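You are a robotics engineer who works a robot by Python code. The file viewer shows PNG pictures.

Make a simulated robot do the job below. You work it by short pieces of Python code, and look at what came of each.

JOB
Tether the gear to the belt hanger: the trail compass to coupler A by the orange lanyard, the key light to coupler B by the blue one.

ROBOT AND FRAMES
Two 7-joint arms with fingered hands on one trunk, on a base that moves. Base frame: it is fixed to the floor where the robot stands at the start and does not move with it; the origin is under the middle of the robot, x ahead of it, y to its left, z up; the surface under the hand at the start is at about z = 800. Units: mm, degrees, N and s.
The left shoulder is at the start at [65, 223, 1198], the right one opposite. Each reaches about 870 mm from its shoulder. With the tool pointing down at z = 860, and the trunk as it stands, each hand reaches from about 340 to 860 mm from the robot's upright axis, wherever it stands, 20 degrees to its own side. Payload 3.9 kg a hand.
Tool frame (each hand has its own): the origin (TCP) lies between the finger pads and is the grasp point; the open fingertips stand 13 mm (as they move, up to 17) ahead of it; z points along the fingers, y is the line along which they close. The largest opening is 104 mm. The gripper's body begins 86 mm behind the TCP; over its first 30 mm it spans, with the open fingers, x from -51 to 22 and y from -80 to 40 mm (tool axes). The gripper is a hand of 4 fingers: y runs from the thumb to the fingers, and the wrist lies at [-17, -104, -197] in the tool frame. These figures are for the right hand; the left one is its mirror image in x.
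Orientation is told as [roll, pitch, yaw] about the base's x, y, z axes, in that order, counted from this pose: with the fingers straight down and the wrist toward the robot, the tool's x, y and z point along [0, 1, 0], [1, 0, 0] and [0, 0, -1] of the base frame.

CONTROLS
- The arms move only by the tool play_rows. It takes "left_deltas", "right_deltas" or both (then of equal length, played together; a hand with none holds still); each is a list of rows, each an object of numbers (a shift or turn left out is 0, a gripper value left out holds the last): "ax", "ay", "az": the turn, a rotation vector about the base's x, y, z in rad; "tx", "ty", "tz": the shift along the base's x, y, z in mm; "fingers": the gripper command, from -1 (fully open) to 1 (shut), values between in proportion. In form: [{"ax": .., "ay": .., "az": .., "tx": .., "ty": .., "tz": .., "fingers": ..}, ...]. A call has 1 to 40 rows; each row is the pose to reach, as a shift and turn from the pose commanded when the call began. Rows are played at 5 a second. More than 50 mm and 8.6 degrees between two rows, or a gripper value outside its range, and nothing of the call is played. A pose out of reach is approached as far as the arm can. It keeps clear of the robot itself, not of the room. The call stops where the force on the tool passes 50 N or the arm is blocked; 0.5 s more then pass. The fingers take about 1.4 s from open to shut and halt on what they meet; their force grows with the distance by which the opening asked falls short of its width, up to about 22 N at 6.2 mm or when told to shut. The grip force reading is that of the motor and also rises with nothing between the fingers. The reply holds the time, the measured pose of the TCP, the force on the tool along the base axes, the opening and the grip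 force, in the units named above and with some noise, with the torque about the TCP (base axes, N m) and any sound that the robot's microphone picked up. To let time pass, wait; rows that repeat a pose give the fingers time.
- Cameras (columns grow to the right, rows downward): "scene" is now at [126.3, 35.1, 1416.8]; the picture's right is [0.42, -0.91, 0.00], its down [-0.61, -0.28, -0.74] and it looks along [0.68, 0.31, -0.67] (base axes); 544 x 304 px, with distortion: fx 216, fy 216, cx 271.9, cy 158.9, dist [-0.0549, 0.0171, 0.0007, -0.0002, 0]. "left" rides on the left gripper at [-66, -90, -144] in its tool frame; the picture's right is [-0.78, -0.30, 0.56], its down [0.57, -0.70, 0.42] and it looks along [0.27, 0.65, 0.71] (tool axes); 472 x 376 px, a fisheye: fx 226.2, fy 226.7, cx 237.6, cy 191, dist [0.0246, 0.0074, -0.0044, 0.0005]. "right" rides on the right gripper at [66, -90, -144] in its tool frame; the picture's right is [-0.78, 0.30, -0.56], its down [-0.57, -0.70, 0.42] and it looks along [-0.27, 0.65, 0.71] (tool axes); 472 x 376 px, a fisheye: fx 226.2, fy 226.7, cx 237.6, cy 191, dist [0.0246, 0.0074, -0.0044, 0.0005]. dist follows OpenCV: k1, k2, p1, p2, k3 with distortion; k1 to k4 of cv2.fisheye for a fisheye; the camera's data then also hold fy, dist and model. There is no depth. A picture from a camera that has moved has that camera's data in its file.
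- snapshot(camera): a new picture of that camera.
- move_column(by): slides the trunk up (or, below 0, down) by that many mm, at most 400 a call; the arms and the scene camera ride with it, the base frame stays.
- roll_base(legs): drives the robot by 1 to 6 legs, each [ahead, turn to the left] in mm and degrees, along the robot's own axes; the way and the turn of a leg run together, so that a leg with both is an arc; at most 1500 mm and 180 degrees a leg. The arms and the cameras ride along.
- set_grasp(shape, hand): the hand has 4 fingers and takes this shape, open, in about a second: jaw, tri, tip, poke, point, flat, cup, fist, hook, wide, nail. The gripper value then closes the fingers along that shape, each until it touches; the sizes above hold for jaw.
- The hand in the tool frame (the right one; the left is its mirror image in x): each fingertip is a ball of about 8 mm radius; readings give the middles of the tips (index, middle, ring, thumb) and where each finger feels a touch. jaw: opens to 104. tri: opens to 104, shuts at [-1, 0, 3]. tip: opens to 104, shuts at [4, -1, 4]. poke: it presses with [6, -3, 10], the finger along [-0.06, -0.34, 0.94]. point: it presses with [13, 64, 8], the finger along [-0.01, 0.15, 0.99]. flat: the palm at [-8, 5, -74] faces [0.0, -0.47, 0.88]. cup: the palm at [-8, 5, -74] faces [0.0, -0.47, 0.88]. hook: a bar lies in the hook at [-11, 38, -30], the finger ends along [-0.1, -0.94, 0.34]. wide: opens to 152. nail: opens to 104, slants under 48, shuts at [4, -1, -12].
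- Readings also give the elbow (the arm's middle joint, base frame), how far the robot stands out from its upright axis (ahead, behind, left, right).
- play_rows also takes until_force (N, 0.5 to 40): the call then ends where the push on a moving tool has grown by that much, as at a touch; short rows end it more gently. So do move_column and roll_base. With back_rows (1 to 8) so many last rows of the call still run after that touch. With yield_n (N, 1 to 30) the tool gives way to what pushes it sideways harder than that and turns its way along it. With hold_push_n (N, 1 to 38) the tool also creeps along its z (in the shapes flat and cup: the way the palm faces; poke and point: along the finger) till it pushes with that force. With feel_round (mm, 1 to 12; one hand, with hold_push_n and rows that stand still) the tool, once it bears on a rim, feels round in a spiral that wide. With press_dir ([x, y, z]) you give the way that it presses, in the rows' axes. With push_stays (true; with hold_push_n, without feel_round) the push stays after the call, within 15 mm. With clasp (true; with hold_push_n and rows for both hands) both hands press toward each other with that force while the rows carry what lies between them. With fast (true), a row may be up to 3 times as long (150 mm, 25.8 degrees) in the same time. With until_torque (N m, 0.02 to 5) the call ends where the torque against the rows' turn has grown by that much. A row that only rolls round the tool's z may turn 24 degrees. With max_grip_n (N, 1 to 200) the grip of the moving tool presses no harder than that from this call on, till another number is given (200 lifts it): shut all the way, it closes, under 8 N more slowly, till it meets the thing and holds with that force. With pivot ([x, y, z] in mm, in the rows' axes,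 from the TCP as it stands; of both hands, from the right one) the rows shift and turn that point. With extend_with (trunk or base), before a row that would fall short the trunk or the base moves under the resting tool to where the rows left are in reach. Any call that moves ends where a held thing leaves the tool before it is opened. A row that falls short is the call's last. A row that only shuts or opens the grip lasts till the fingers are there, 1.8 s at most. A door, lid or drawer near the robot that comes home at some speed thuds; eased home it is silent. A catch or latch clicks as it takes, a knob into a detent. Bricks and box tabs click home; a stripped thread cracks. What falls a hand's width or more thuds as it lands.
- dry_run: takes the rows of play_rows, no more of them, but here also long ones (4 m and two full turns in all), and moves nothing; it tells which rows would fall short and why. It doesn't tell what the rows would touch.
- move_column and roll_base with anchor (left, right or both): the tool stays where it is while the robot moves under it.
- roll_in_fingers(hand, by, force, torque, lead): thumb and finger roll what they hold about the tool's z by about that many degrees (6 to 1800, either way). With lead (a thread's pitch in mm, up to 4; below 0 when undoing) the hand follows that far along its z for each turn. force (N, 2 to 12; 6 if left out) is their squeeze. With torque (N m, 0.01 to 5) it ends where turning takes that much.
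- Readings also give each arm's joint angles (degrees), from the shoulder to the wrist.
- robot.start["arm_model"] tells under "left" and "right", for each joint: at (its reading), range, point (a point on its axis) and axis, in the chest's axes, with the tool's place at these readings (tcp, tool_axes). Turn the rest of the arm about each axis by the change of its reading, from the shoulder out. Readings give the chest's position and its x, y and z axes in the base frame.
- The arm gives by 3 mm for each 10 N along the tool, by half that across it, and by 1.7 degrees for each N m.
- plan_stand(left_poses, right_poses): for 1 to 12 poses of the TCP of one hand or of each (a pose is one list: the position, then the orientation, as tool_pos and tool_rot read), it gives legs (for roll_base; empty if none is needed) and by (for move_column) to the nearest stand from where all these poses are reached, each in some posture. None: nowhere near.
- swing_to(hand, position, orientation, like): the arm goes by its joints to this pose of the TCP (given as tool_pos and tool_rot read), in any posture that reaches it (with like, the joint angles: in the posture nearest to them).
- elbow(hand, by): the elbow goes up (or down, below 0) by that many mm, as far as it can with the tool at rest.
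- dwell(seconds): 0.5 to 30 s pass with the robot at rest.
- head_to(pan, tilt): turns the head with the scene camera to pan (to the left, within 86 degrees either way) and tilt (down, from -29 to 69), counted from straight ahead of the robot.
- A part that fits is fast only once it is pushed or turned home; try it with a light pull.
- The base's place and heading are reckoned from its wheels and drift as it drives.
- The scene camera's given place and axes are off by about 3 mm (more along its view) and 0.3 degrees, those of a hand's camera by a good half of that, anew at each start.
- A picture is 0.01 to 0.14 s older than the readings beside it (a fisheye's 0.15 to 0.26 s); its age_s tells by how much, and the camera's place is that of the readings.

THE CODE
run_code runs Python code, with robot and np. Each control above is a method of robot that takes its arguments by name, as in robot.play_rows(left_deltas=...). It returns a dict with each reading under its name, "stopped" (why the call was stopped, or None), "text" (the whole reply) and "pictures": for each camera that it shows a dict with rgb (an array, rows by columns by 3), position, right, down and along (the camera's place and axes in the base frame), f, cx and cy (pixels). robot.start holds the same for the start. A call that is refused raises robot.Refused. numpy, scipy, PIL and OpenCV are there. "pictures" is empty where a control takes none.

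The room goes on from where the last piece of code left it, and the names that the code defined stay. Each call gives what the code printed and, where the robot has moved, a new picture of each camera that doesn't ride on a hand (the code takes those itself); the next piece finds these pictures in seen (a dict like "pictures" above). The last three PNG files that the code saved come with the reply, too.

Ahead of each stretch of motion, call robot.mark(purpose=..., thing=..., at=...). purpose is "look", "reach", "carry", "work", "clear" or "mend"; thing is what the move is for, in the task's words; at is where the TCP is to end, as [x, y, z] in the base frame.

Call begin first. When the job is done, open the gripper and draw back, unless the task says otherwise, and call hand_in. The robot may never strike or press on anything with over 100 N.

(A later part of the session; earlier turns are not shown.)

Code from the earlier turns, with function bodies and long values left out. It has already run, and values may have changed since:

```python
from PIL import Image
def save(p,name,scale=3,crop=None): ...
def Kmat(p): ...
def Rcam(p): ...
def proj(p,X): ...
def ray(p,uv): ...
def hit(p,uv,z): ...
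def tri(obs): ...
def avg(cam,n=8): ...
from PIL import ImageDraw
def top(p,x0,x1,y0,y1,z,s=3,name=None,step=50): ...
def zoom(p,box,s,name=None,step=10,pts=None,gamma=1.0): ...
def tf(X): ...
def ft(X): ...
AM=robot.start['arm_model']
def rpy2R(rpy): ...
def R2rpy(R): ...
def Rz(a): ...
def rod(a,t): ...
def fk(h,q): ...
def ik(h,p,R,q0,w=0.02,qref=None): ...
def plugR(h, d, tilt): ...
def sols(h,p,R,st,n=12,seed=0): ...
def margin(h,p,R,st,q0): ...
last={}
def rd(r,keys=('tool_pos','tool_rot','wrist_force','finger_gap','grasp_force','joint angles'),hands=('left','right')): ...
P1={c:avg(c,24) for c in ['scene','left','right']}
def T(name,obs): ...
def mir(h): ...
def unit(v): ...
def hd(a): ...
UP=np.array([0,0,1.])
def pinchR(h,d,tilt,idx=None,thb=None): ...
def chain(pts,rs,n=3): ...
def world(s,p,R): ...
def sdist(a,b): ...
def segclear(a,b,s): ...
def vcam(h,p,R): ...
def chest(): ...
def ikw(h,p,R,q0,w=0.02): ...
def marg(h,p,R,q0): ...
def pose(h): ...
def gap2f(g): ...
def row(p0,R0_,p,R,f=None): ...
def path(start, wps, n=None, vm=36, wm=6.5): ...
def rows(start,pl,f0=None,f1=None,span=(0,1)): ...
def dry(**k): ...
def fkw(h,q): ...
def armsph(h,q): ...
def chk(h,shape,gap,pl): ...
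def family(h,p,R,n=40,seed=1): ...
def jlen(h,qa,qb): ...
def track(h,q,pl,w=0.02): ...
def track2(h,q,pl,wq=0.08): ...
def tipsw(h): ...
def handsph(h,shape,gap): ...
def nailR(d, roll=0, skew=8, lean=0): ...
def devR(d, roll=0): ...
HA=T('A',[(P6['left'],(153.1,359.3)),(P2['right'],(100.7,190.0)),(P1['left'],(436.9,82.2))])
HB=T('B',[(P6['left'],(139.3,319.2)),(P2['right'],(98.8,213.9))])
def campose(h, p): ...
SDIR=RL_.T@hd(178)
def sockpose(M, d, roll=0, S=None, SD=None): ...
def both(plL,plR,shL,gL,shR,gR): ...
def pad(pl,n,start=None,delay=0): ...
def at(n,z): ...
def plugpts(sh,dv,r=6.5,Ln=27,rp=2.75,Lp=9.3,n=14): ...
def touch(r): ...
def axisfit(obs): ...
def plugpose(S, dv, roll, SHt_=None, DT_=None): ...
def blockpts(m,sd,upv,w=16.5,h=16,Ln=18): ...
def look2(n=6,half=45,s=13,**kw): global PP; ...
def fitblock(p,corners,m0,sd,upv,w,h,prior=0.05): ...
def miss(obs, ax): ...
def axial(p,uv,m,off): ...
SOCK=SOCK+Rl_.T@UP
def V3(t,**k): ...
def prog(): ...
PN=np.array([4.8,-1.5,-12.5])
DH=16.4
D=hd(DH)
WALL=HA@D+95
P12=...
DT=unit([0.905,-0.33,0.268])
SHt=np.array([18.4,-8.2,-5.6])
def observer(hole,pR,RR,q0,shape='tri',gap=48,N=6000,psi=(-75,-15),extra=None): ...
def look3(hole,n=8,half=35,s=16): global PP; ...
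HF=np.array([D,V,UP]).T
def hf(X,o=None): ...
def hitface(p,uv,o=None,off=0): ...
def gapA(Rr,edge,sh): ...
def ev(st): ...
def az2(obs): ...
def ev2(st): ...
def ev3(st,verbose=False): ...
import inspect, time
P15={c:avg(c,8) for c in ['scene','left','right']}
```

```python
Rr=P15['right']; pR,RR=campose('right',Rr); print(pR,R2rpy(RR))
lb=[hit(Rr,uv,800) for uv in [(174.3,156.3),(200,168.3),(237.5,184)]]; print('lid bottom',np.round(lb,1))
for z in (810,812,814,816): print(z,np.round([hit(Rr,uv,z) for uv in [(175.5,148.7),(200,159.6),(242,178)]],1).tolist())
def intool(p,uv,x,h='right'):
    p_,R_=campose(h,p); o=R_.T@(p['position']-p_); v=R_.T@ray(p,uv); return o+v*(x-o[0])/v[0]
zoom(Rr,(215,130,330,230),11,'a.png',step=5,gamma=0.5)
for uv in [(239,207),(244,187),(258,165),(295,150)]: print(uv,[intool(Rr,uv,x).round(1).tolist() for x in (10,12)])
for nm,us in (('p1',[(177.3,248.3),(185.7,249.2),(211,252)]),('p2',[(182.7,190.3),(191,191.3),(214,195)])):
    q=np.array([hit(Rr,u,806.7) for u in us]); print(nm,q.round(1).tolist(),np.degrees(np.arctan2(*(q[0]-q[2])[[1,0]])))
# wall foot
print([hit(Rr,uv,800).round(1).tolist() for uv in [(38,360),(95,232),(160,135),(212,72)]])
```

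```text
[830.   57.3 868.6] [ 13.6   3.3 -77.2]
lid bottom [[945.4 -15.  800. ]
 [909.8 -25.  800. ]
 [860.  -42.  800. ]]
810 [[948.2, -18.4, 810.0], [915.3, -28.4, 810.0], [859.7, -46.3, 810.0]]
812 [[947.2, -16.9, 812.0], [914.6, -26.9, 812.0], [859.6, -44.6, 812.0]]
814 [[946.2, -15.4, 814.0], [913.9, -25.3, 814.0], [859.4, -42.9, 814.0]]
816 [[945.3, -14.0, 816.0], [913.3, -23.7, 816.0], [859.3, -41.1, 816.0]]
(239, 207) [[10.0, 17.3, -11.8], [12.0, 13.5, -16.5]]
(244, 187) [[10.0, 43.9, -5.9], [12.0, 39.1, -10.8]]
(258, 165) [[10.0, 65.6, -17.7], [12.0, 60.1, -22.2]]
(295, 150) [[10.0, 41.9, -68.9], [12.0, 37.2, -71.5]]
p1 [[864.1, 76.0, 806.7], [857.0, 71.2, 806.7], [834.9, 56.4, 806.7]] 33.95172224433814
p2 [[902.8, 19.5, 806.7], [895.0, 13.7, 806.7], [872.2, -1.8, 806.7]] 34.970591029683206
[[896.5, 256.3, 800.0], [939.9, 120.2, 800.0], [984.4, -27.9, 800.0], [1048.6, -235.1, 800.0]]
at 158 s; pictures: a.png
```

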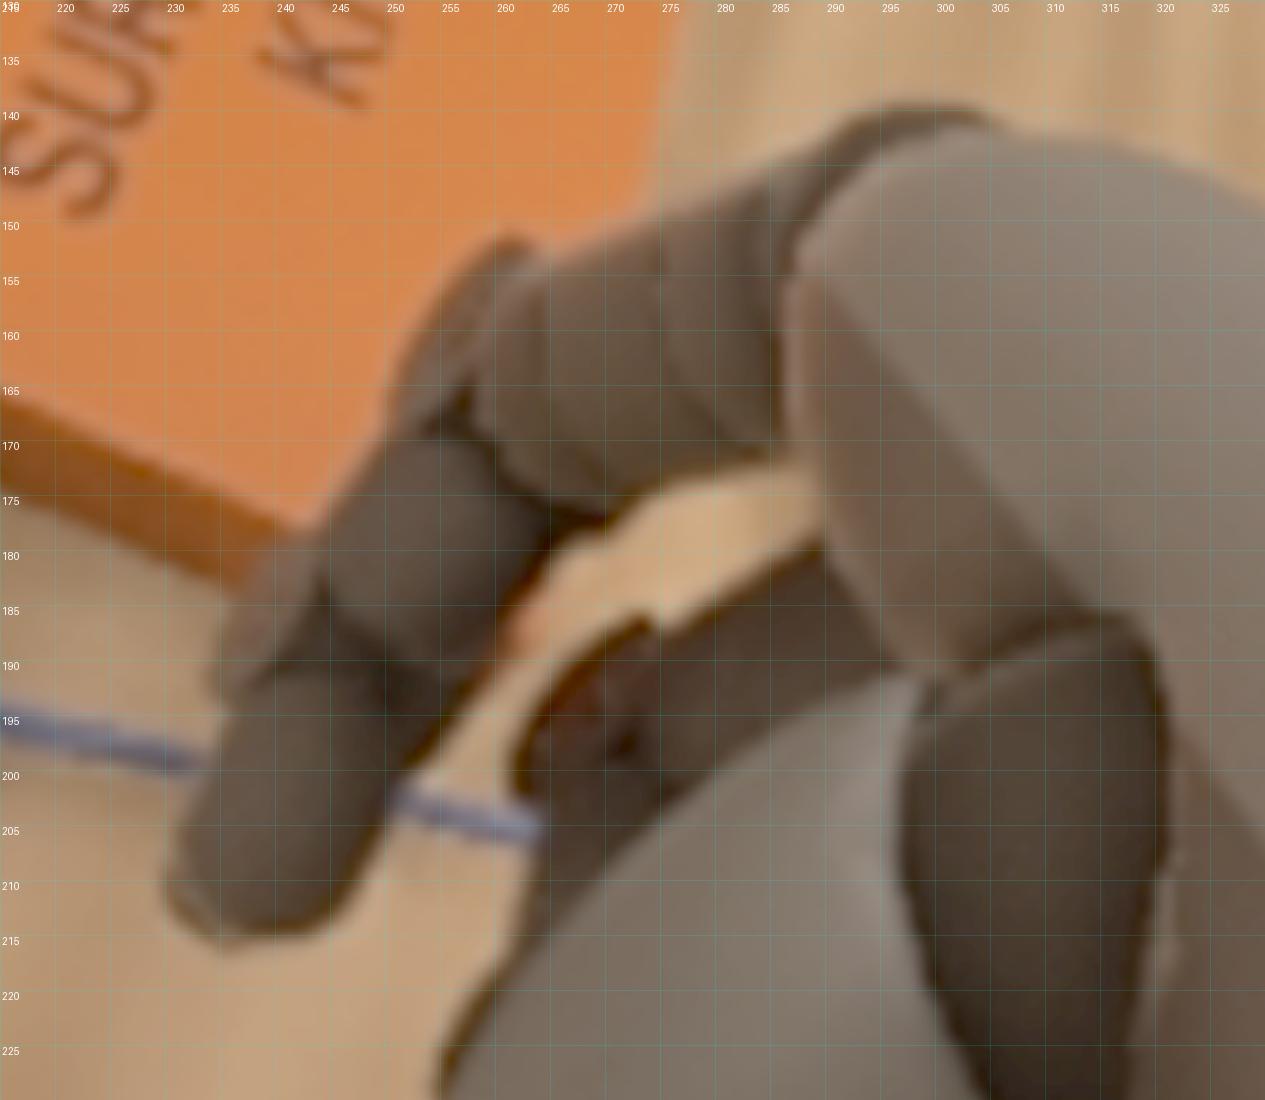

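```python
print('WALL',WALL,HA@D,DH,HF)
Lp=P15['left']
zoom(Lp,(265,65,345,205),8,'a.png',step=5,gamma=0.55)
zoom(P15['scene'],(225,165,295,215),18,'b.png',step=5,gamma=0.7)
top(P15['scene'],280,1000,-250,850,803,s=1.4,name='c.png',step=50)
print([hit(Lp,uv,800).round(1).tolist() for uv in [(305,10),(300,70),(282,200),(248,352)]])
for z in (818,819,820): print(z,[hit(Lp,uv,z).round(1).tolist() for uv in [(283.5,268.5),(274.3,289.5),(322.5,286.5),(312,314),(290,286.3)]])
print(hit(Lp,(325.3,303),809.5))
```

```text
WALL 935.8002763519388 840.8002763519388 16.4 [[ 1.  -0.3  0. ]
 [ 0.3  1.   0. ]
 [ 0.   0.   1. ]]
[[989.4, -32.7, 800.0], [874.6, 327.9, 800.0], [782.0, 618.6, 800.0], [719.8, 818.3, 800.0]]
818 [[704.0, 697.3, 818.0], [704.3, 722.4, 818.0], [645.3, 693.8, 818.0], [643.3, 719.6, 818.0], [683.8, 709.6, 818.0]]
819 [[702.8, 697.1, 819.0], [703.1, 722.0, 819.0], [644.5, 693.6, 819.0], [642.5, 719.3, 819.0], [682.7, 709.3, 819.0]]
820 [[701.6, 696.9, 820.0], [702.0, 721.6, 820.0], [643.7, 693.4, 820.0], [641.7, 718.9, 820.0], [681.7, 709.0, 820.0]]
[641.5 707.2 809.5]
at 158 s; pictures: a.png, b.png, c.png
```

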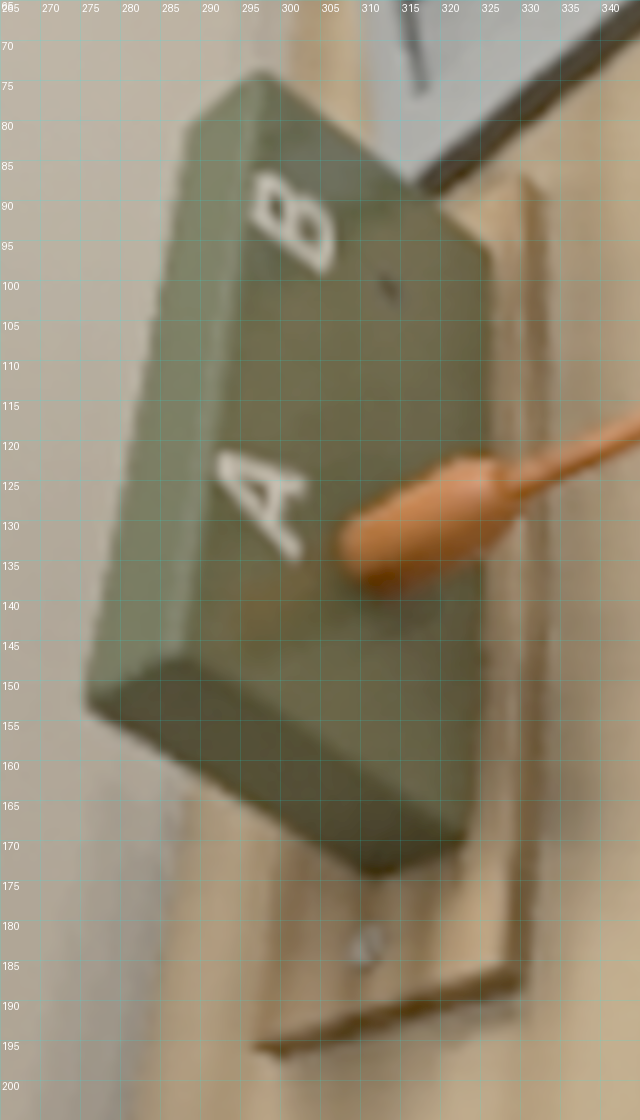

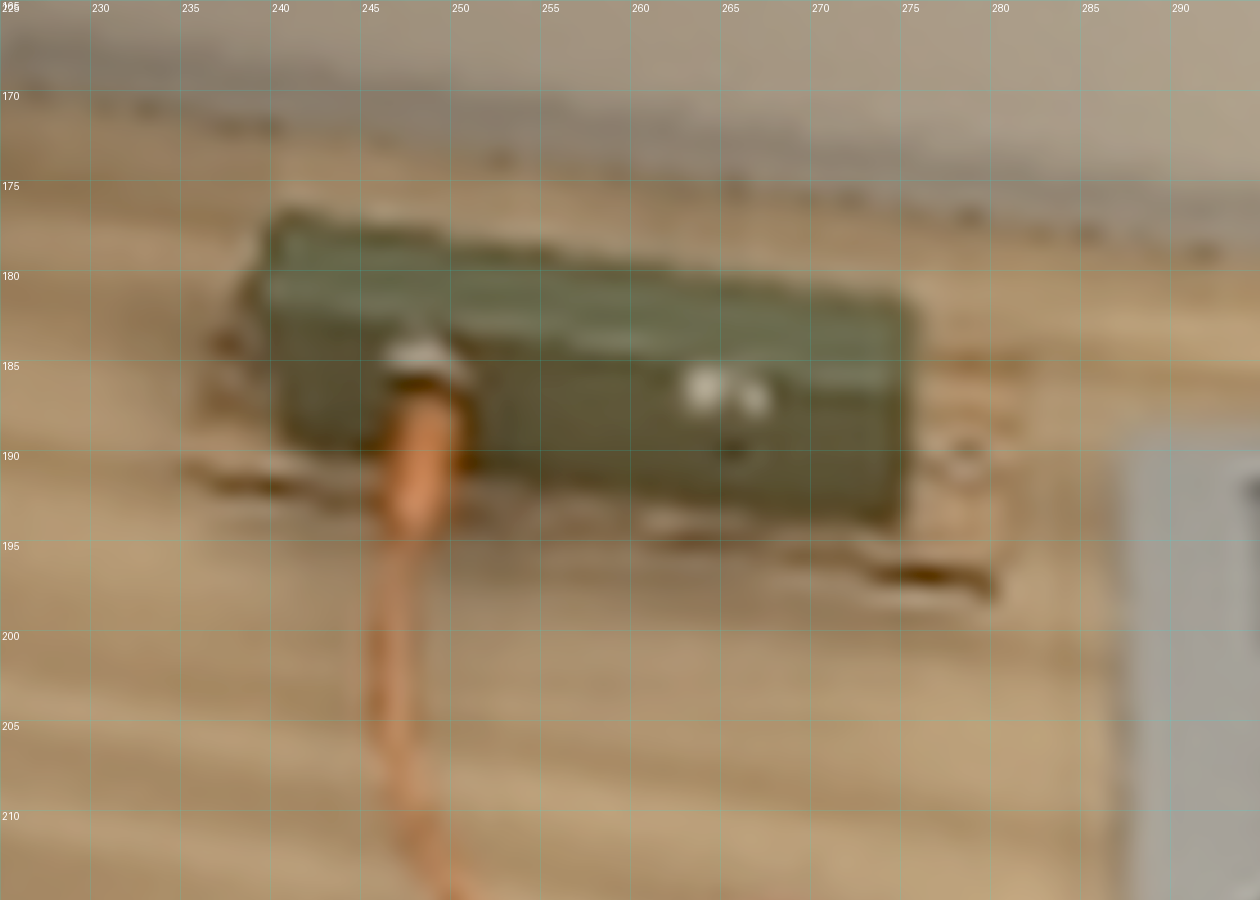

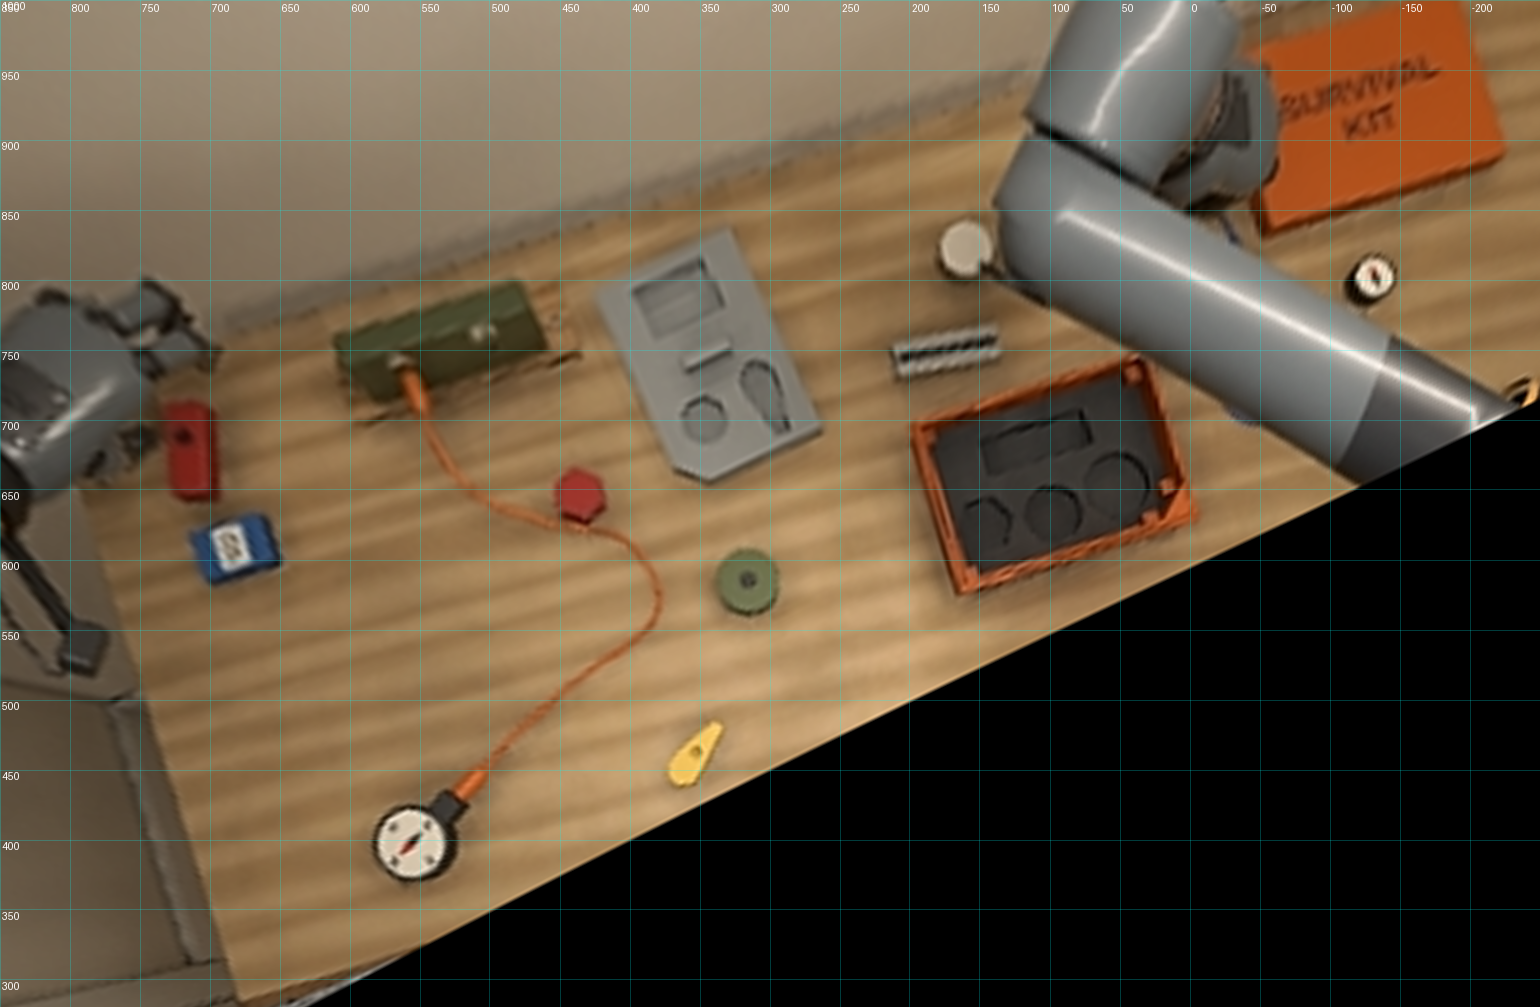

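```python
Sp=P15['scene']
hb=T('B',[(Lp,(313.6,100.6)),(Sp,(265.7,189.8))])
print(hit(Lp,(313.6,100.6),835.2),hit(Sp,(265.7,189.8),835.2))
for z in (864,866): 
    e=np.array([hit(Lp,uv,z) for uv in [(296.6,74.2),(286.7,147),(287.6,80.5),(274.6,152.5)]]); print(z,e.round(1).tolist(),[np.degrees(np.arctan2(-(e[i+1]-e[i])[0],(e[i+1]-e[i])[1])).round(1) for i in (0,2)])
e=np.array([hit(Lp,uv,805) for uv in [(329.6,87),(328.3,186)]]); print(e,np.degrees(np.arctan2(-(e[1]-e[0])[0],(e[1]-e[0])[1])))
HA_old,HB_old,DH_old=HA.copy(),HB.copy(),DH
```

```text
B [735.5 487.9 834.9] [[-0.48, 0.15], [0.02, 0.19]]
[734.  488.4 835.2] [736.  488.3 835.2]
864 [[750.5, 455.1, 864.0], [711.1, 577.9, 864.0], [771.4, 457.3, 864.0], [732.4, 582.0, 864.0]] [np.float64(17.8), np.float64(17.4)]
866 [[746.3, 458.8, 866.0], [707.6, 579.4, 866.0], [766.9, 461.0, 866.0], [728.6, 583.5, 866.0]] [np.float64(17.8), np.float64(17.4)]
[[748.7 434.4 805. ]
 [696.2 596.5 805. ]] 17.978247624176152
at 158 s; pictures: none, as the robot has not moved
```

```python
DH=17.4; D=hd(DH); V=hd(DH+90); HF=np.array([D,V,UP]).T
HB=np.array([735.0,488.2,835.1]); HA=HB+60*V; WALL=HB@D+95; print(HA,WALL)
KH=2.8; KS=np.array([641.3,706.6,809.5]); KA=hd(KH)
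def keyR(lean,skew=0): return rod(np.cross(UP,-KA),np.radians(lean))@rpy2R([0,0,KH-90+skew])
sL=handsph('left','tri',44); sLc=handsph('left','tri',24); sRn=handsph('right','nail',10)
print(sL[-6:].round(0))
for lean,skew,back in [(0,0,38),(8,0,38),(12,0,38),(12,0,34),(16,0,38),(0,12,38),(8,6,38)]:
    R=keyR(lean,skew); p=KS+back*KA+UP*1.5-R@np.array([0,0,3.5]); w=world(sL,p,R); g=WALL-(w[:,:3]@D+w[:,3])
    S_=R.T@(KS-p); SD_=R.T@(-KA)
    out=[]
    for rl in (35,45,55,65):
        pr_,Rr_=plugpose(KS,KA,rl); out.append(int(sdist(world(sLc,p,R),world(sRn,pr_,Rr_))))
    for rl in (-35,-45,-55):
        pr_,Rr_=plugpose(KS,KA,rl); out.append(int(sdist(world(sLc,p,R),world(sRn,pr_,Rr_))))
    print(lean,skew,back,'wall',g.min().round(0),sL[g.argmin()].round(0),'S',S_.round(1),'hand gaps',out, marg('left',p,R,last['left_joint angles'])[1:])
# as it was at the compass
R=devR(KH); p=KS-R@np.array([-42.2,1.6,5.7]); pr_,Rr_=plugpose(KS,KA,45); print('compass',sdist(world(handsph('left','tri',48),p,R),world(sRn,pr_,Rr_)))
```

```text
[717.1 545.5 835.1] 942.358356238885
[[  17.  -60. -138.   42.]
 [  17.  -82. -168.   48.]
 [  17. -104. -197.   55.]
 [ -10.  -85. -160.   16.]
 [ -40.  -92. -157.   18.]
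 [ -70.  -99. -154.   20.]]
0 0 38 wall -15.0 [  17. -104. -197.   55.] S [-38.  -0.   5.] hand gaps [30, 32, 32, 33, 25, 23, 23] (np.float64(0.011152190172781767), np.float64(37.348357977707835))
8 0 38 wall 12.0 [  17. -104. -197.   55.] S [-37.8   0.   -0.3] hand gaps [19, 30, 30, 31, 14, 15, 15] (np.float64(0.008500675214222179), np.float64(41.84800577665517))
12 0 38 wall 25.0 [  17. -104. -197.   55.] S [-37.5   0.   -2.9] hand gaps [15, 25, 28, 29, 8, 10, 11] (np.float64(0.007939839572175828), np.float64(43.73465958876157))
12 0 34 wall 29.0 [  17. -104. -197.   55.] S [-33.6  -0.   -2.1] hand gaps [16, 21, 24, 26, 4, 6, 7] (np.float64(0.015614004164863271), np.float64(44.744371866814404))
16 0 38 wall 39.0 [  17. -104. -197.   55.] S [-36.9  -0.   -5.5] hand gaps [12, 19, 23, 25, 1, 5, 7] (np.float64(0.0077806188685808995), np.float64(45.41259382814914))
0 12 38 wall 6.0 [  17. -104. -197.   55.] S [-37.2  -7.9   5. ] hand gaps [31, 32, 33, 34, 27, 30, 30] (np.float64(0.006630884624857146), np.float64(42.618904639711985))
8 6 38 wall 22.0 [  17. -104. -197.   55.] S [-37.6  -4.   -0.3] hand gaps [24, 29, 31, 32, 15, 18, 18] (np.float64(0.0067919301203424), np.float64(44.010034415687784))
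compass 38.25506872034915
at 158 s; pictures: none, as the robot has not moved
```

```python
RK=keyR(12); PK=KS+38*KA+UP*1.5-RK@np.array([0,0,3.5]); SOCK_c,SDIR_c=SOCK.copy(),SDIR.copy()
SOCK=RK.T@(KS-PK); SDIR=RK.T@(-KA); print(PK,R2rpy(RK),SOCK,SDIR)
def lightpose(M,d,roll=0,pitch=0):
    R=rod(np.cross(UP,hd(d+90)),np.radians(roll))@rod(np.cross(hd(d),UP),np.radians(pitch))@Rz(d-KH)@RK
    v=R@unit(SDIR); t=-(np.cos(np.radians(pitch))*hd(d)+np.sin(np.radians(pitch))*UP); a_=np.cross(v,t)
    if np.linalg.norm(a_)>1e-6 and abs(pitch)<1e-9: R=rod(unit(a_),np.arcsin(np.linalg.norm(a_)))@R
    return M-R@SOCK,R
B1=np.array([857.0,71.2,806.7])-2*hd(33); BH=33
Rn=nailR(BH,0.8,18,14); pn=B1-16*hd(BH)-Rn@PN; pn[2]=796; print(pn,R2rpy(Rn))
qL0=track2('left',last['left_joint angles'],path(pose('left'),[(PK,RK)]),0.05)[-1][:7]
qR0=track2('right',last['right_joint angles'],path(pose('right'),[(pn,Rn)]),0.05)[-1][:7]; print(qL0,qR0)
loL,hiL=np.array(AM['left']['range']).T; loR,hiR=np.array(AM['right']['range']).T; print(loL,hiL,loR,hiR)
res=[]
for M in ([760,110,930],[720,150,930],[780,60,930]):
  for d in (60,80,100):
    for rL in (0,-22,-45):
        M_=np.array(M,float); pl_=lightpose(M_,d,rL); pr_=plugpose(M_,hd(d),rL+45)
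        qL=track2('left',qL0,path((PK+UP*80,RK),[pl_],n=8),0.05); qR=track2('right',qR0,path((pn+UP*40,Rn),[pr_],n=8),0.05)
        mL=np.minimum(qL[:,:7]-loL,hiL-qL[:,:7]).min(); mR=np.minimum(qR[:,:7]-loR,hiR-qR[:,:7]).min()
        a=np.r_[world(sLc,*pl_),armsph('left',qL[-1,:7])]; b=np.r_[world(sRn,*pr_),armsph('right',qR[-1,:7])]
        wg=min((WALL-(x[:,:3]@D+x[:,3])).min() for x in (a,b)); lo_=min((x[:,2]-x[:,3]).min() for x in (a,b))
        print(M,d,rL,'marg',int(mL),int(mR),'err',qL[:,7].max().round(1),qR[:,7].max().round(1),'gap',int(sdist(a,b)),'wall',int(wg),'low',int(lo_),qL[-1,:7].round().astype(int).tolist(),qR[-1,:7].round().astype(int).tolist())
```

```text
[678.5 708.4 814.4] [ 12.    0.  -87.2] [-37.5   0.   -2.9] [-1.   0.  -0.2]
[840.4  60.3 796. ] [ 13.6   3.5 -74.5]
[  39.4   56.3  -58.2   72.5  114.3  -62.1 -110.4] [ -5.7  35.9 -28.9 100.   -5.5 -88.9 134.3]
[ -66.  -23. -147.    2. -164. -115. -172.] [170. 147. 147. 144. 164. 115. 172.] [ -66.  -23. -147.    2. -164. -115. -172.] [170. 147. 147. 144. 164. 115. 172.]
[760, 110, 930] 60 0 marg 14 20 err 0.1 0.0 gap 25 wall 104 low 915 [44, -9, -75, 80, 8, -72, 38] [-25, 39, -41, 114, -67, -90, 136]
[760, 110, 930] 60 -22 marg 5 16 err 0.1 0.0 gap 25 wall 91 low 913 [69, -17, -78, 60, 46, -78, 35] [-27, 41, -35, 127, -43, -86, 124]
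[760, 110, 930] 60 -45 marg 0 8 err 38.4 0.0 gap 20 wall 71 low 907 [90, -23, -91, 44, 87, -75, 26] [-26, 40, -23, 136, -11, -90, 111]
[760, 110, 930] 80 0 marg 8 21 err 0.1 0.0 gap 25 wall 115 low 915 [41, -15, -76, 75, -2, -83, 55] [-30, 55, -39, 117, -69, -72, 146]
[760, 110, 930] 80 -22 marg 4 13 err 0.1 0.0 gap 25 wall 93 low 913 [67, -18, -77, 60, 42, -85, 53] [-35, 56, -29, 130, -40, -65, 125]
[760, 110, 930] 80 -45 marg 0 6 err 29.5 0.0 gap 25 wall 62 low 907 [89, -23, -90, 41, 89, -79, 42] [-31, 53, -18, 138, -1, -73, 101]
[760, 110, 930] 100 0 marg 1 9 err 0.1 0.0 gap 25 wall 133 low 915 [40, -22, -76, 67, -6, -94, 71] [-35, 68, -31, 114, -80, -53, 163]
[760, 110, 930] 100 -22 marg 2 16 err 0.1 0.0 gap 25 wall 105 low 913 [65, -20, -75, 59, 40, -93, 72] [-43, 63, -18, 127, -41, -38, 124]
[760, 110, 930] 100 -45 marg 0 7 err 17.2 0.0 gap 25 wall 59 low 907 [88, -23, -88, 39, 92, -82, 59] [-35, 67, -13, 136, 10, -54, 91]
[720, 150, 930] 60 0 marg 22 19 err 0.1 0.0 gap 25 wall 130 low 915 [35, -1, -75, 95, 3, -76, 35] [-25, 32, -47, 113, -74, -94, 134]
[720, 150, 930] 60 -22 marg 16 16 err 0.1 0.0 gap 25 wall 117 low 913 [60, -6, -78, 80, 38, -85, 38] [-27, 34, -42, 127, -51, -92, 124]
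[720, 150, 930] 60 -45 marg 0 6 err 2.2 0.0 gap 19 wall 97 low 907 [86, -23, -89, 44, 83, -84, 25] [-26, 34, -32, 137, -21, -95, 112]
[720, 150, 930] 80 0 marg 15 21 err 0.1 0.0 gap 25 wall 141 low 915 [30, -7, -75, 90, -9, -88, 50] [-28, 51, -47, 118, -73, -79, 142]
[720, 150, 930] 80 -22 marg 15 11 err 0.1 0.0 gap 25 wall 119 low 913 [57, -8, -76, 80, 34, -93, 56] [-32, 52, -39, 132, -47, -73, 125]
[720, 150, 930] 80 -45 marg 3 3 err 0.1 0.0 gap 25 wall 88 low 907 [77, -20, -79, 49, 71, -92, 43] [-30, 48, -28, 141, -11, -79, 103]
[720, 150, 930] 100 0 marg 8 16 err 0.1 0.0 gap 25 wall 159 low 915 [27, -15, -75, 82, -18, -98, 64] [-31, 65, -41, 118, -80, -60, 155]
[720, 150, 930] 100 -22 marg 13 12 err 0.1 0.0 gap 25 wall 131 low 913 [54, -10, -75, 80, 32, -101, 73] [-39, 64, -30, 132, -47, -49, 126]
[720, 150, 930] 100 -45 marg 9 2 err 0.1 0.0 gap 25 wall 85 low 907 [73, -13, -77, 58, 71, -94, 65] [-32, 63, -23, 141, 0, -61, 94]
[780, 60, 930] 60 0 marg 4 21 err 0.1 0.0 gap 25 wall 100 low 915 [53, -18, -77, 65, 13, -67, 42] [-28, 45, -35, 114, -63, -85, 140]
[780, 60, 930] 60 -22 marg 0 16 err 15.7 0.0 gap 25 wall 87 low 913 [91, -23, -95, 50, 73, -61, 41] [-32, 46, -26, 128, -37, -79, 126]
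[780, 60, 930] 60 -45 marg 0 9 err 70.9 0.0 gap 19 wall 67 low 907 [92, -23, -92, 46, 86, -69, 29] [-31, 45, -13, 135, -3, -83, 109]
[780, 60, 930] 80 0 marg 0 19 err 0.1 0.0 gap 25 wall 111 low 915 [55, -23, -80, 60, 10, -78, 63] [-36, 60, -30, 115, -68, -66, 153]
[780, 60, 930] 80 -22 marg 0 16 err 15.9 0.0 gap 25 wall 89 low 913 [91, -23, -95, 52, 73, -67, 61] [-42, 58, -18, 128, -37, -55, 126]
[780, 60, 930] 80 -45 marg 0 9 err 61.3 0.0 gap 25 wall 58 low 907 [91, -23, -90, 44, 89, -73, 46] [-37, 57, -8, 135, 7, -65, 98]
[780, 60, 930] 100 0 marg 0 0 err 7.3 1.4 gap 25 wall 129 low 915 [85, -23, -98, 62, 47, -81, 98] [-44, 64, -16, 110, -88, -42, 172]
[780, 60, 930] 100 -22 marg 0 17 err 18.1 0.0 gap 25 wall 101 low 913 [91, -23, -94, 53, 75, -74, 81] [-48, 58, -7, 123, -38, -27, 120]
[780, 60, 930] 100 -45 marg 0 11 err 48.5 0.0 gap 25 wall 55 low 907 [90, -23, -89, 42, 92, -75, 64] [-42, 70, -3, 132, 18, -46, 86]
at 158 s; pictures: none, as the robot has not moved
```

```python
ims=[]
for k in ['P5','P6','P7','P8','P9','P10','P11','P12']:
    P_=globals()[k]; print(k,list(P_.keys()) if isinstance(P_,dict) else type(P_))
    if isinstance(P_,dict) and 'scene' in P_:
        im=Image.fromarray(P_['scene']['rgb']).resize((816,456),Image.LANCZOS); ImageDraw.Draw(im).text((5,5),k); ims.append(im)
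W_=Image.new('RGB',(1632,456*((len(ims)+1)//2)))
for i,im in enumerate(ims): W_.paste(im,((i%2)*816,(i//2)*456))
W_.save('a.png')
top(P12['scene'],500,1000,-300,400,803,s=2,name='b.png',step=50)
```

```text
P5 ['left', 'right']
P6 ['left', 'right', 'scene']
P7 ['left']
P8 ['right', 'left', 'scene']
P9 ['right', 'left']
P10 ['right', 'left']
P11 ['right', 'left']
P12 ['right', 'left']
Traceback (most recent call last):
  File "code91", line 9, in <module>
    top(P12['scene'],500,1000,-300,400,803,s=2,name='b.png',step=50)
        ~~~^^^^^^^^^
KeyError: 'scene'
at 158 s; pictures: a.png
```

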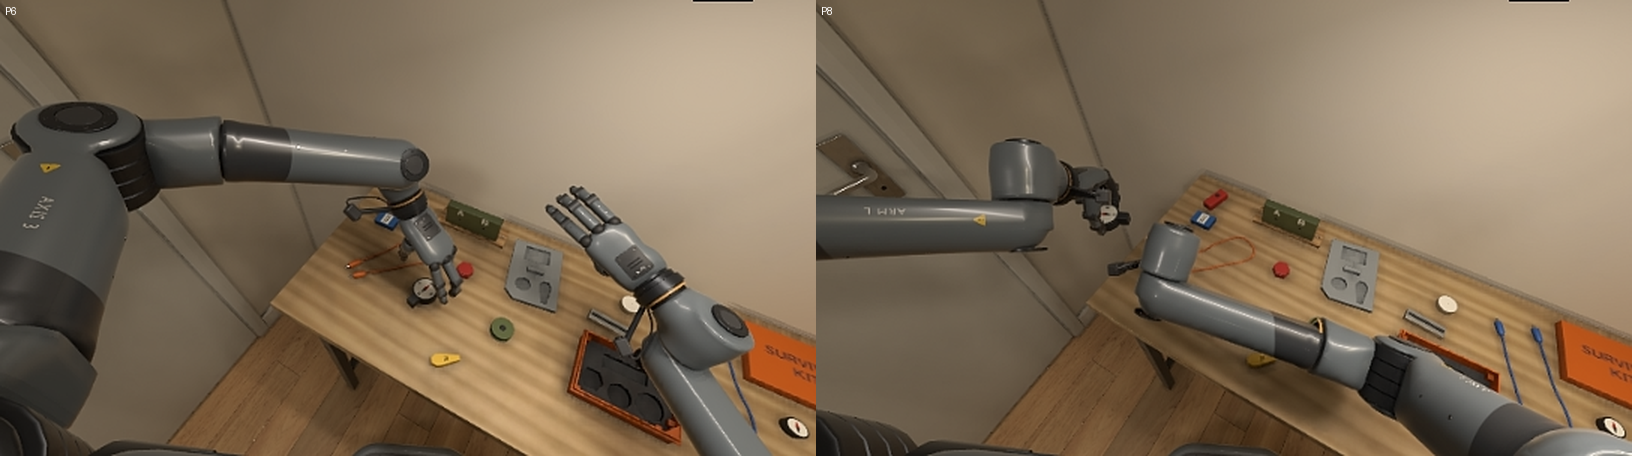

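```python
ims=[]
for k in ['P9','P10','P11','P12']:
    P_=globals()[k]
    for c in ('right','left'):
        im=Image.fromarray(P_[c]['rgb']).resize((590,470),Image.LANCZOS); ImageDraw.Draw(im).text((5,5),k+c); ims.append(im)
W_=Image.new('RGB',(590*3,470*3))
for i,im in enumerate(ims): W_.paste(im,((i%3)*590,(i//3)*470))
W_.save('a.png')
for k in ['P0','P1','P2','P3','P4']:
    P_=globals()[k]; print(k,list(P_.keys()))
top(P1['scene'],500,1000,-300,400,803,s=2,name='b.png',step=50)
top(P15['right'],600,1000,-200,300,803,s=2.5,name='c.png',step=50)
```

```text
P0 ['scene', 'left', 'right']
P1 ['scene', 'left', 'right']
P2 ['right', 'scene']
P3 ['left', 'right', 'scene']
P4 ['left', 'right']
at 158 s; pictures: a.png, b.png, c.png
```

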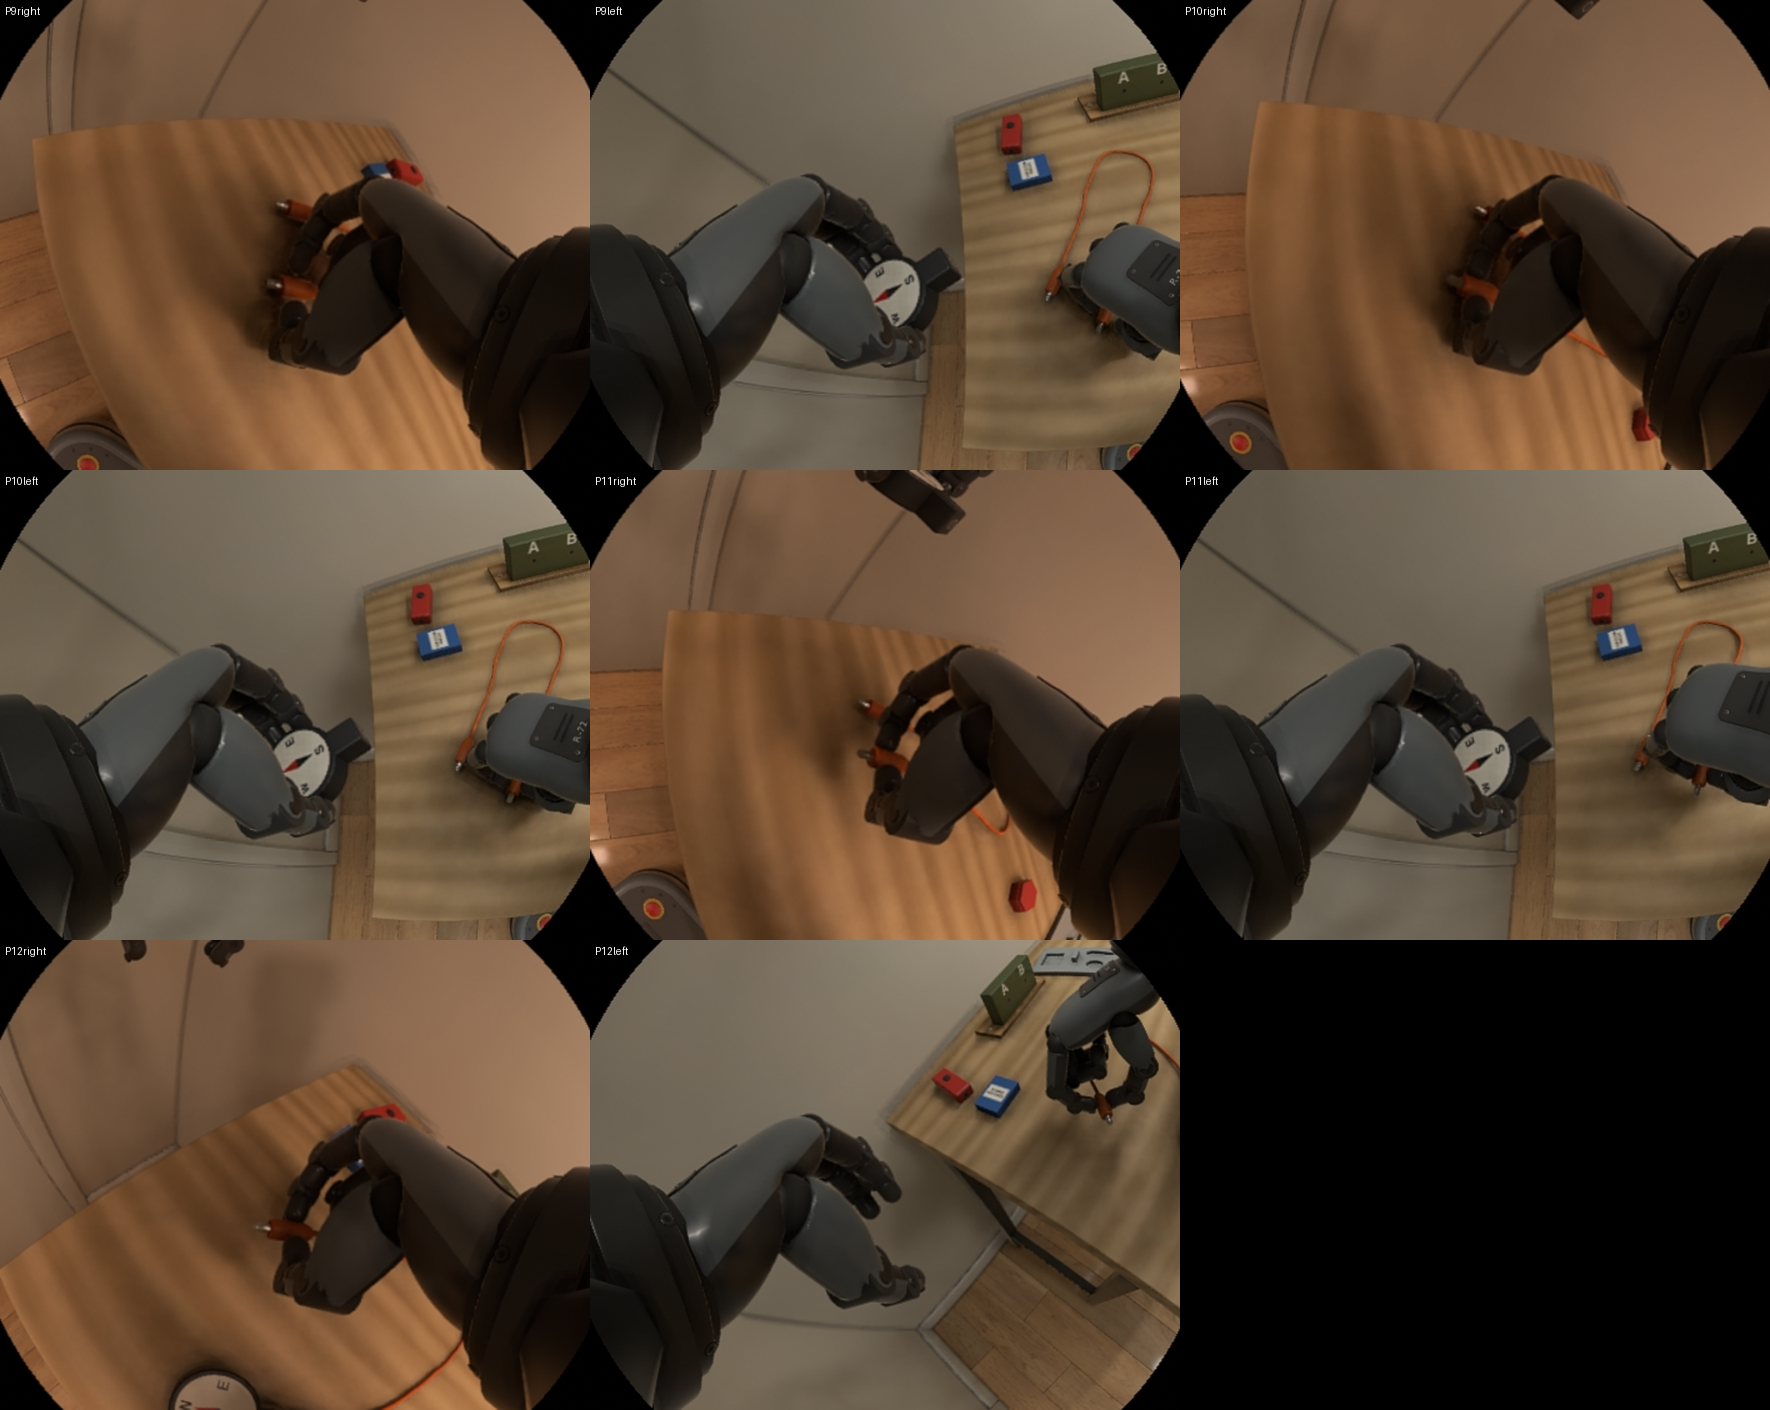

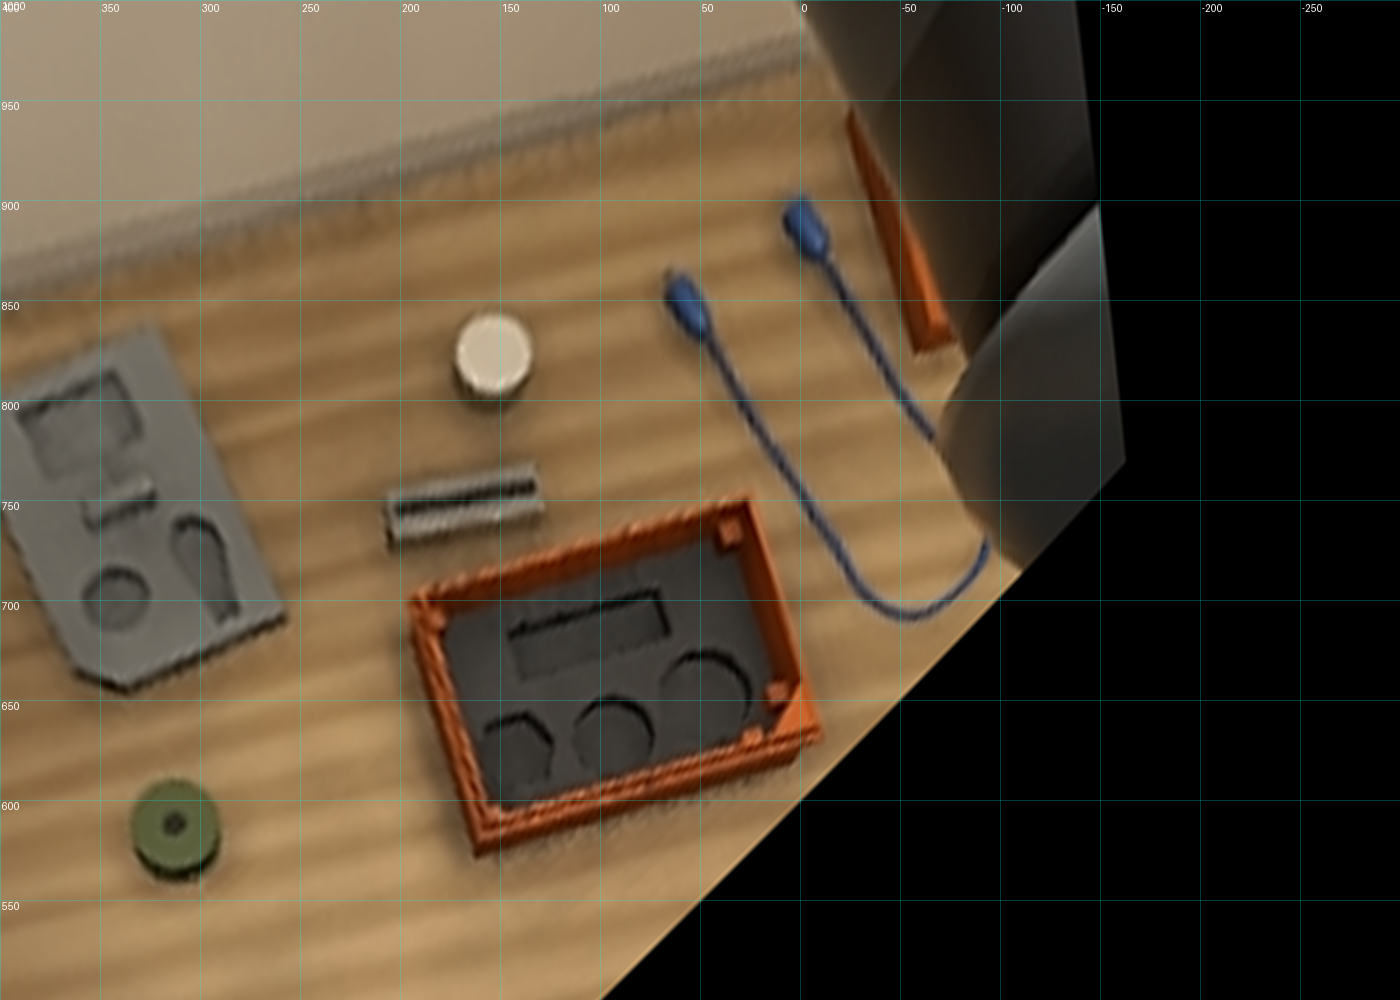

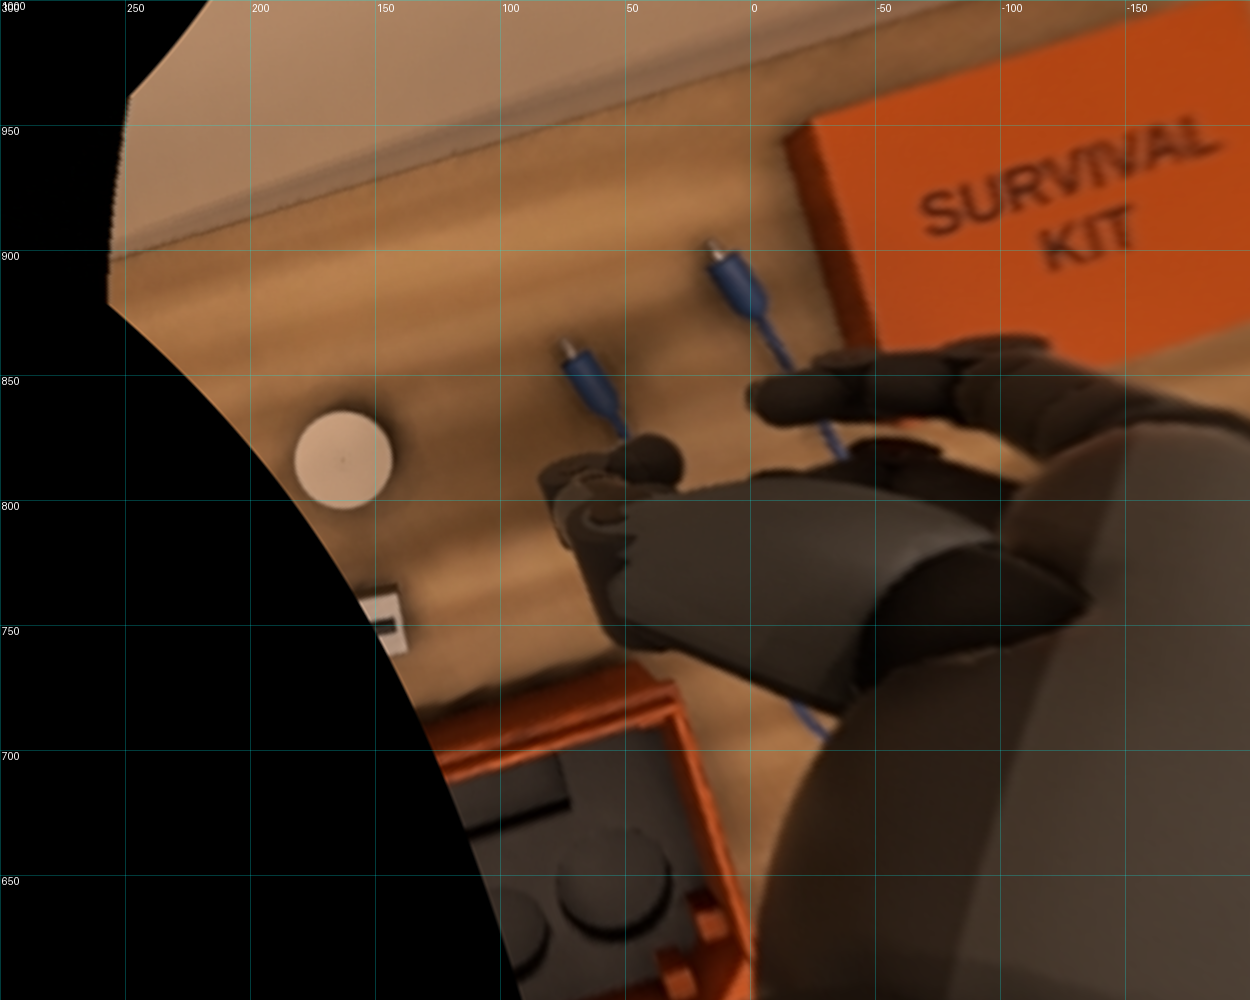

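```python
print('right elbow now',last['right_elbow'] if 'right_elbow' in last else [k for k in last], fkw('right',last['right_joint angles'])[2].round(0))
R2=nailR(40,0.8,18,14); p2=np.array([858,45,806.7])-R2@PN; p2[2]=796
q2=track2('right',qR0,path((pn,Rn),[(p2,R2)],n=4),0.05)[-1][:7]; q2h=track2('right',q2,path((p2,R2),[(p2+UP*60,R2)],n=4),0.05)[-1][:7]
obsR=np.r_[world(handsph('right','nail',40),p2,R2),armsph('right',q2),world(handsph('right','nail',40),p2+UP*60,R2),armsph('right',q2h)]
print(fkw('right',q2)[2].round(0))
rng=np.random.default_rng(0); Lnd=np.array([730,-55,802.]); cand=[]
for i in range(6000):
    M_=np.array([rng.uniform(520,740),rng.uniform(0,260),rng.uniform(880,1020)]); d=rng.uniform(40,120); rL=rng.uniform(-20,45)
    pl_=lightpose(M_,d,rL); w=world(sLc,*pl_)
    if (w[:,2]-w[:,3]).min()<870: continue
    g=sdist(w,obsR)
    if g<30: continue
    tail=M_-27*hd(d); L_=np.linalg.norm(tail-30*hd(d)-Lnd)+30
    if L_>270: continue
    cand.append((L_,g,M_,d,rL,pl_))
print(len(cand)); cand.sort(key=lambda c:c[0]); out=[]
for c in cand[:150]:
    L_,g,M_,d,rL,pl_=c
    q,e,m=marg('left',*pl_,[35,-1,-75,95,3,-76,35])
    if e<1 and m>10: out.append((L_,g,M_,d,rL,m,q))
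for o in out[:25]: print(int(o[0]),'gap',int(o[1]),o[2].round(),int(o[3]),int(o[4]),'marg',int(o[5]),o[6].round().astype(int).tolist())
```

```text
right elbow now [501.6, -113.4, 1079.8] [[ 410.  128. 1300.]
 [ 434.   63. 1300.]
 [ 449.    5. 1238.]
 [ 504. -113. 1080.]
 [ 576.  -33. 1047.]
 [ 748.  133. 1062.]
 [ 765.  106. 1017.]]
[[ 410.  128. 1300.]
 [ 434.   63. 1300.]
 [ 444.   11. 1231.]
 [ 487.  -92. 1060.]
 [ 567.  -30. 1009.]
 [ 763.  105.  989.]
 [ 785.   81.  945.]]
316
198 gap 41 [631. 100. 898.] 90 35 marg 16 [-8, -6, -86, 76, -83, -72, 83]
200 gap 37 [647. 118. 904.] 101 36 marg 11 [-8, -12, -84, 71, -84, -80, 86]
201 gap 36 [640. 116. 901.] 100 28 marg 11 [-8, -12, -85, 75, -75, -81, 79]
204 gap 34 [648. 108. 918.] 97 42 marg 12 [-8, -10, -84, 71, -90, -77, 89]
206 gap 32 [674. 137. 904.] 97 26 marg 14 [2, -9, -84, 80, -63, -81, 75]
208 gap 54 [612. 107. 897.] 101 37 marg 12 [-15, -10, -85, 70, -92, -79, 89]
211 gap 60 [623. 122. 901.] 105 41 marg 11 [-15, -12, -83, 67, -97, -83, 93]
216 gap 49 [667. 142. 905.] 84 40 marg 25 [1, 3, -83, 84, -80, -64, 85]
216 gap 41 [646. 106. 893.] 55 43 marg 35 [9, 13, -81, 87, -85, -34, 94]
218 gap 32 [657. 120. 913.] 69 38 marg 30 [5, 8, -83, 91, -71, -51, 77]
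218 gap 37 [596.  85. 917.] 99 33 marg 11 [-20, -12, -87, 73, -92, -79, 83]
219 gap 44 [631. 113. 923.] 93 39 marg 17 [-10, -5, -85, 80, -88, -73, 83]
220 gap 36 [613.  98. 897.] 74 20 marg 22 [0, 0, -88, 93, -54, -67, 58]
222 gap 30 [687. 152. 910.] 81 31 marg 26 [8, 4, -83, 90, -60, -65, 72]
222 gap 31 [618. 130. 883.] 83 -8 marg 21 [64, -2, -102, 101, 28, -91, 92]
223 gap 67 [599. 117. 892.] 95 29 marg 18 [-15, -4, -85, 81, -83, -74, 79]
223 gap 52 [585.  80. 902.] 88 36 marg 18 [-15, -5, -88, 78, -91, -70, 84]
223 gap 32 [717. 168. 899.] 81 38 marg 28 [12, 6, -81, 84, -68, -60, 84]
224 gap 36 [580. 104. 885.] 97 8 marg 11 [-15, -11, -86, 84, -61, -84, 63]
225 gap 42 [633. 149. 897.] 101 18 marg 14 [-9, -8, -82, 85, -66, -83, 69]
226 gap 54 [668. 155. 913.] 100 37 marg 16 [-4, -7, -81, 78, -81, -78, 83]
226 gap 45 [599.  69. 897.] 64 44 marg 29 [0, 7, -87, 84, -91, -48, 92]
226 gap 64 [616. 137. 896.] 95 23 marg 18 [-11, -4, -84, 86, -72, -76, 71]
226 gap 36 [657. 122. 941.] 91 43 marg 18 [-4, -4, -84, 81, -87, -72, 84]
227 gap 50 [650. 157. 903.] 112 40 marg 10 [-11, -13, -80, 67, -91, -86, 92]
at 158 s; pictures: none, as the robot has not moved
```

```python
sl=pose('left'); sr=pose('right')
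plL=path(sl,[(PK+np.array([-4,0,32.]),RK)],n=10); plR=path(sr,[(pn+UP*16,Rn)],n=6); plR=pad(plR,10,sr,2)
chk('left','tri',46,plL); chk('right','nail',25,plR)
kw=dict(left_deltas=rows(sl,plL,gap2f(48),gap2f(44)),right_deltas=rows(sr,plR))
dry(**kw); print(last['right_finger_gap'],last['left_finger_gap'])
```

```text
left lowest [871, 868, 864, 859, 854, 850, 845, 839, 835, 833] 
  wall gap [54, 53, 52, 52, 52, 51, 50, 46, 35, 29]
right lowest [869, 869, 864, 855, 841, 827, 817, 813, 813, 813] 
  wall gap [75, 75, 75, 73, 72, 70, 68, 68, 68, 68]
every row is in reach
left fingertips at the last pose, as now bent (base frame): [[667.0, 676.0, 841.0], [687.0, 678.0, 846.0], [692.0, 716.0, 906.0], [673.0, 741.0, 844.0]]
right fingertips at the last pose, as now bent (base frame): [[852.0, 43.0, 825.0], [820.0, 55.0, 855.0], [799.0, 54.0, 858.0], [833.0, 80.0, 827.0]]
25.0 47.6
at 158 s; pictures: scene
```

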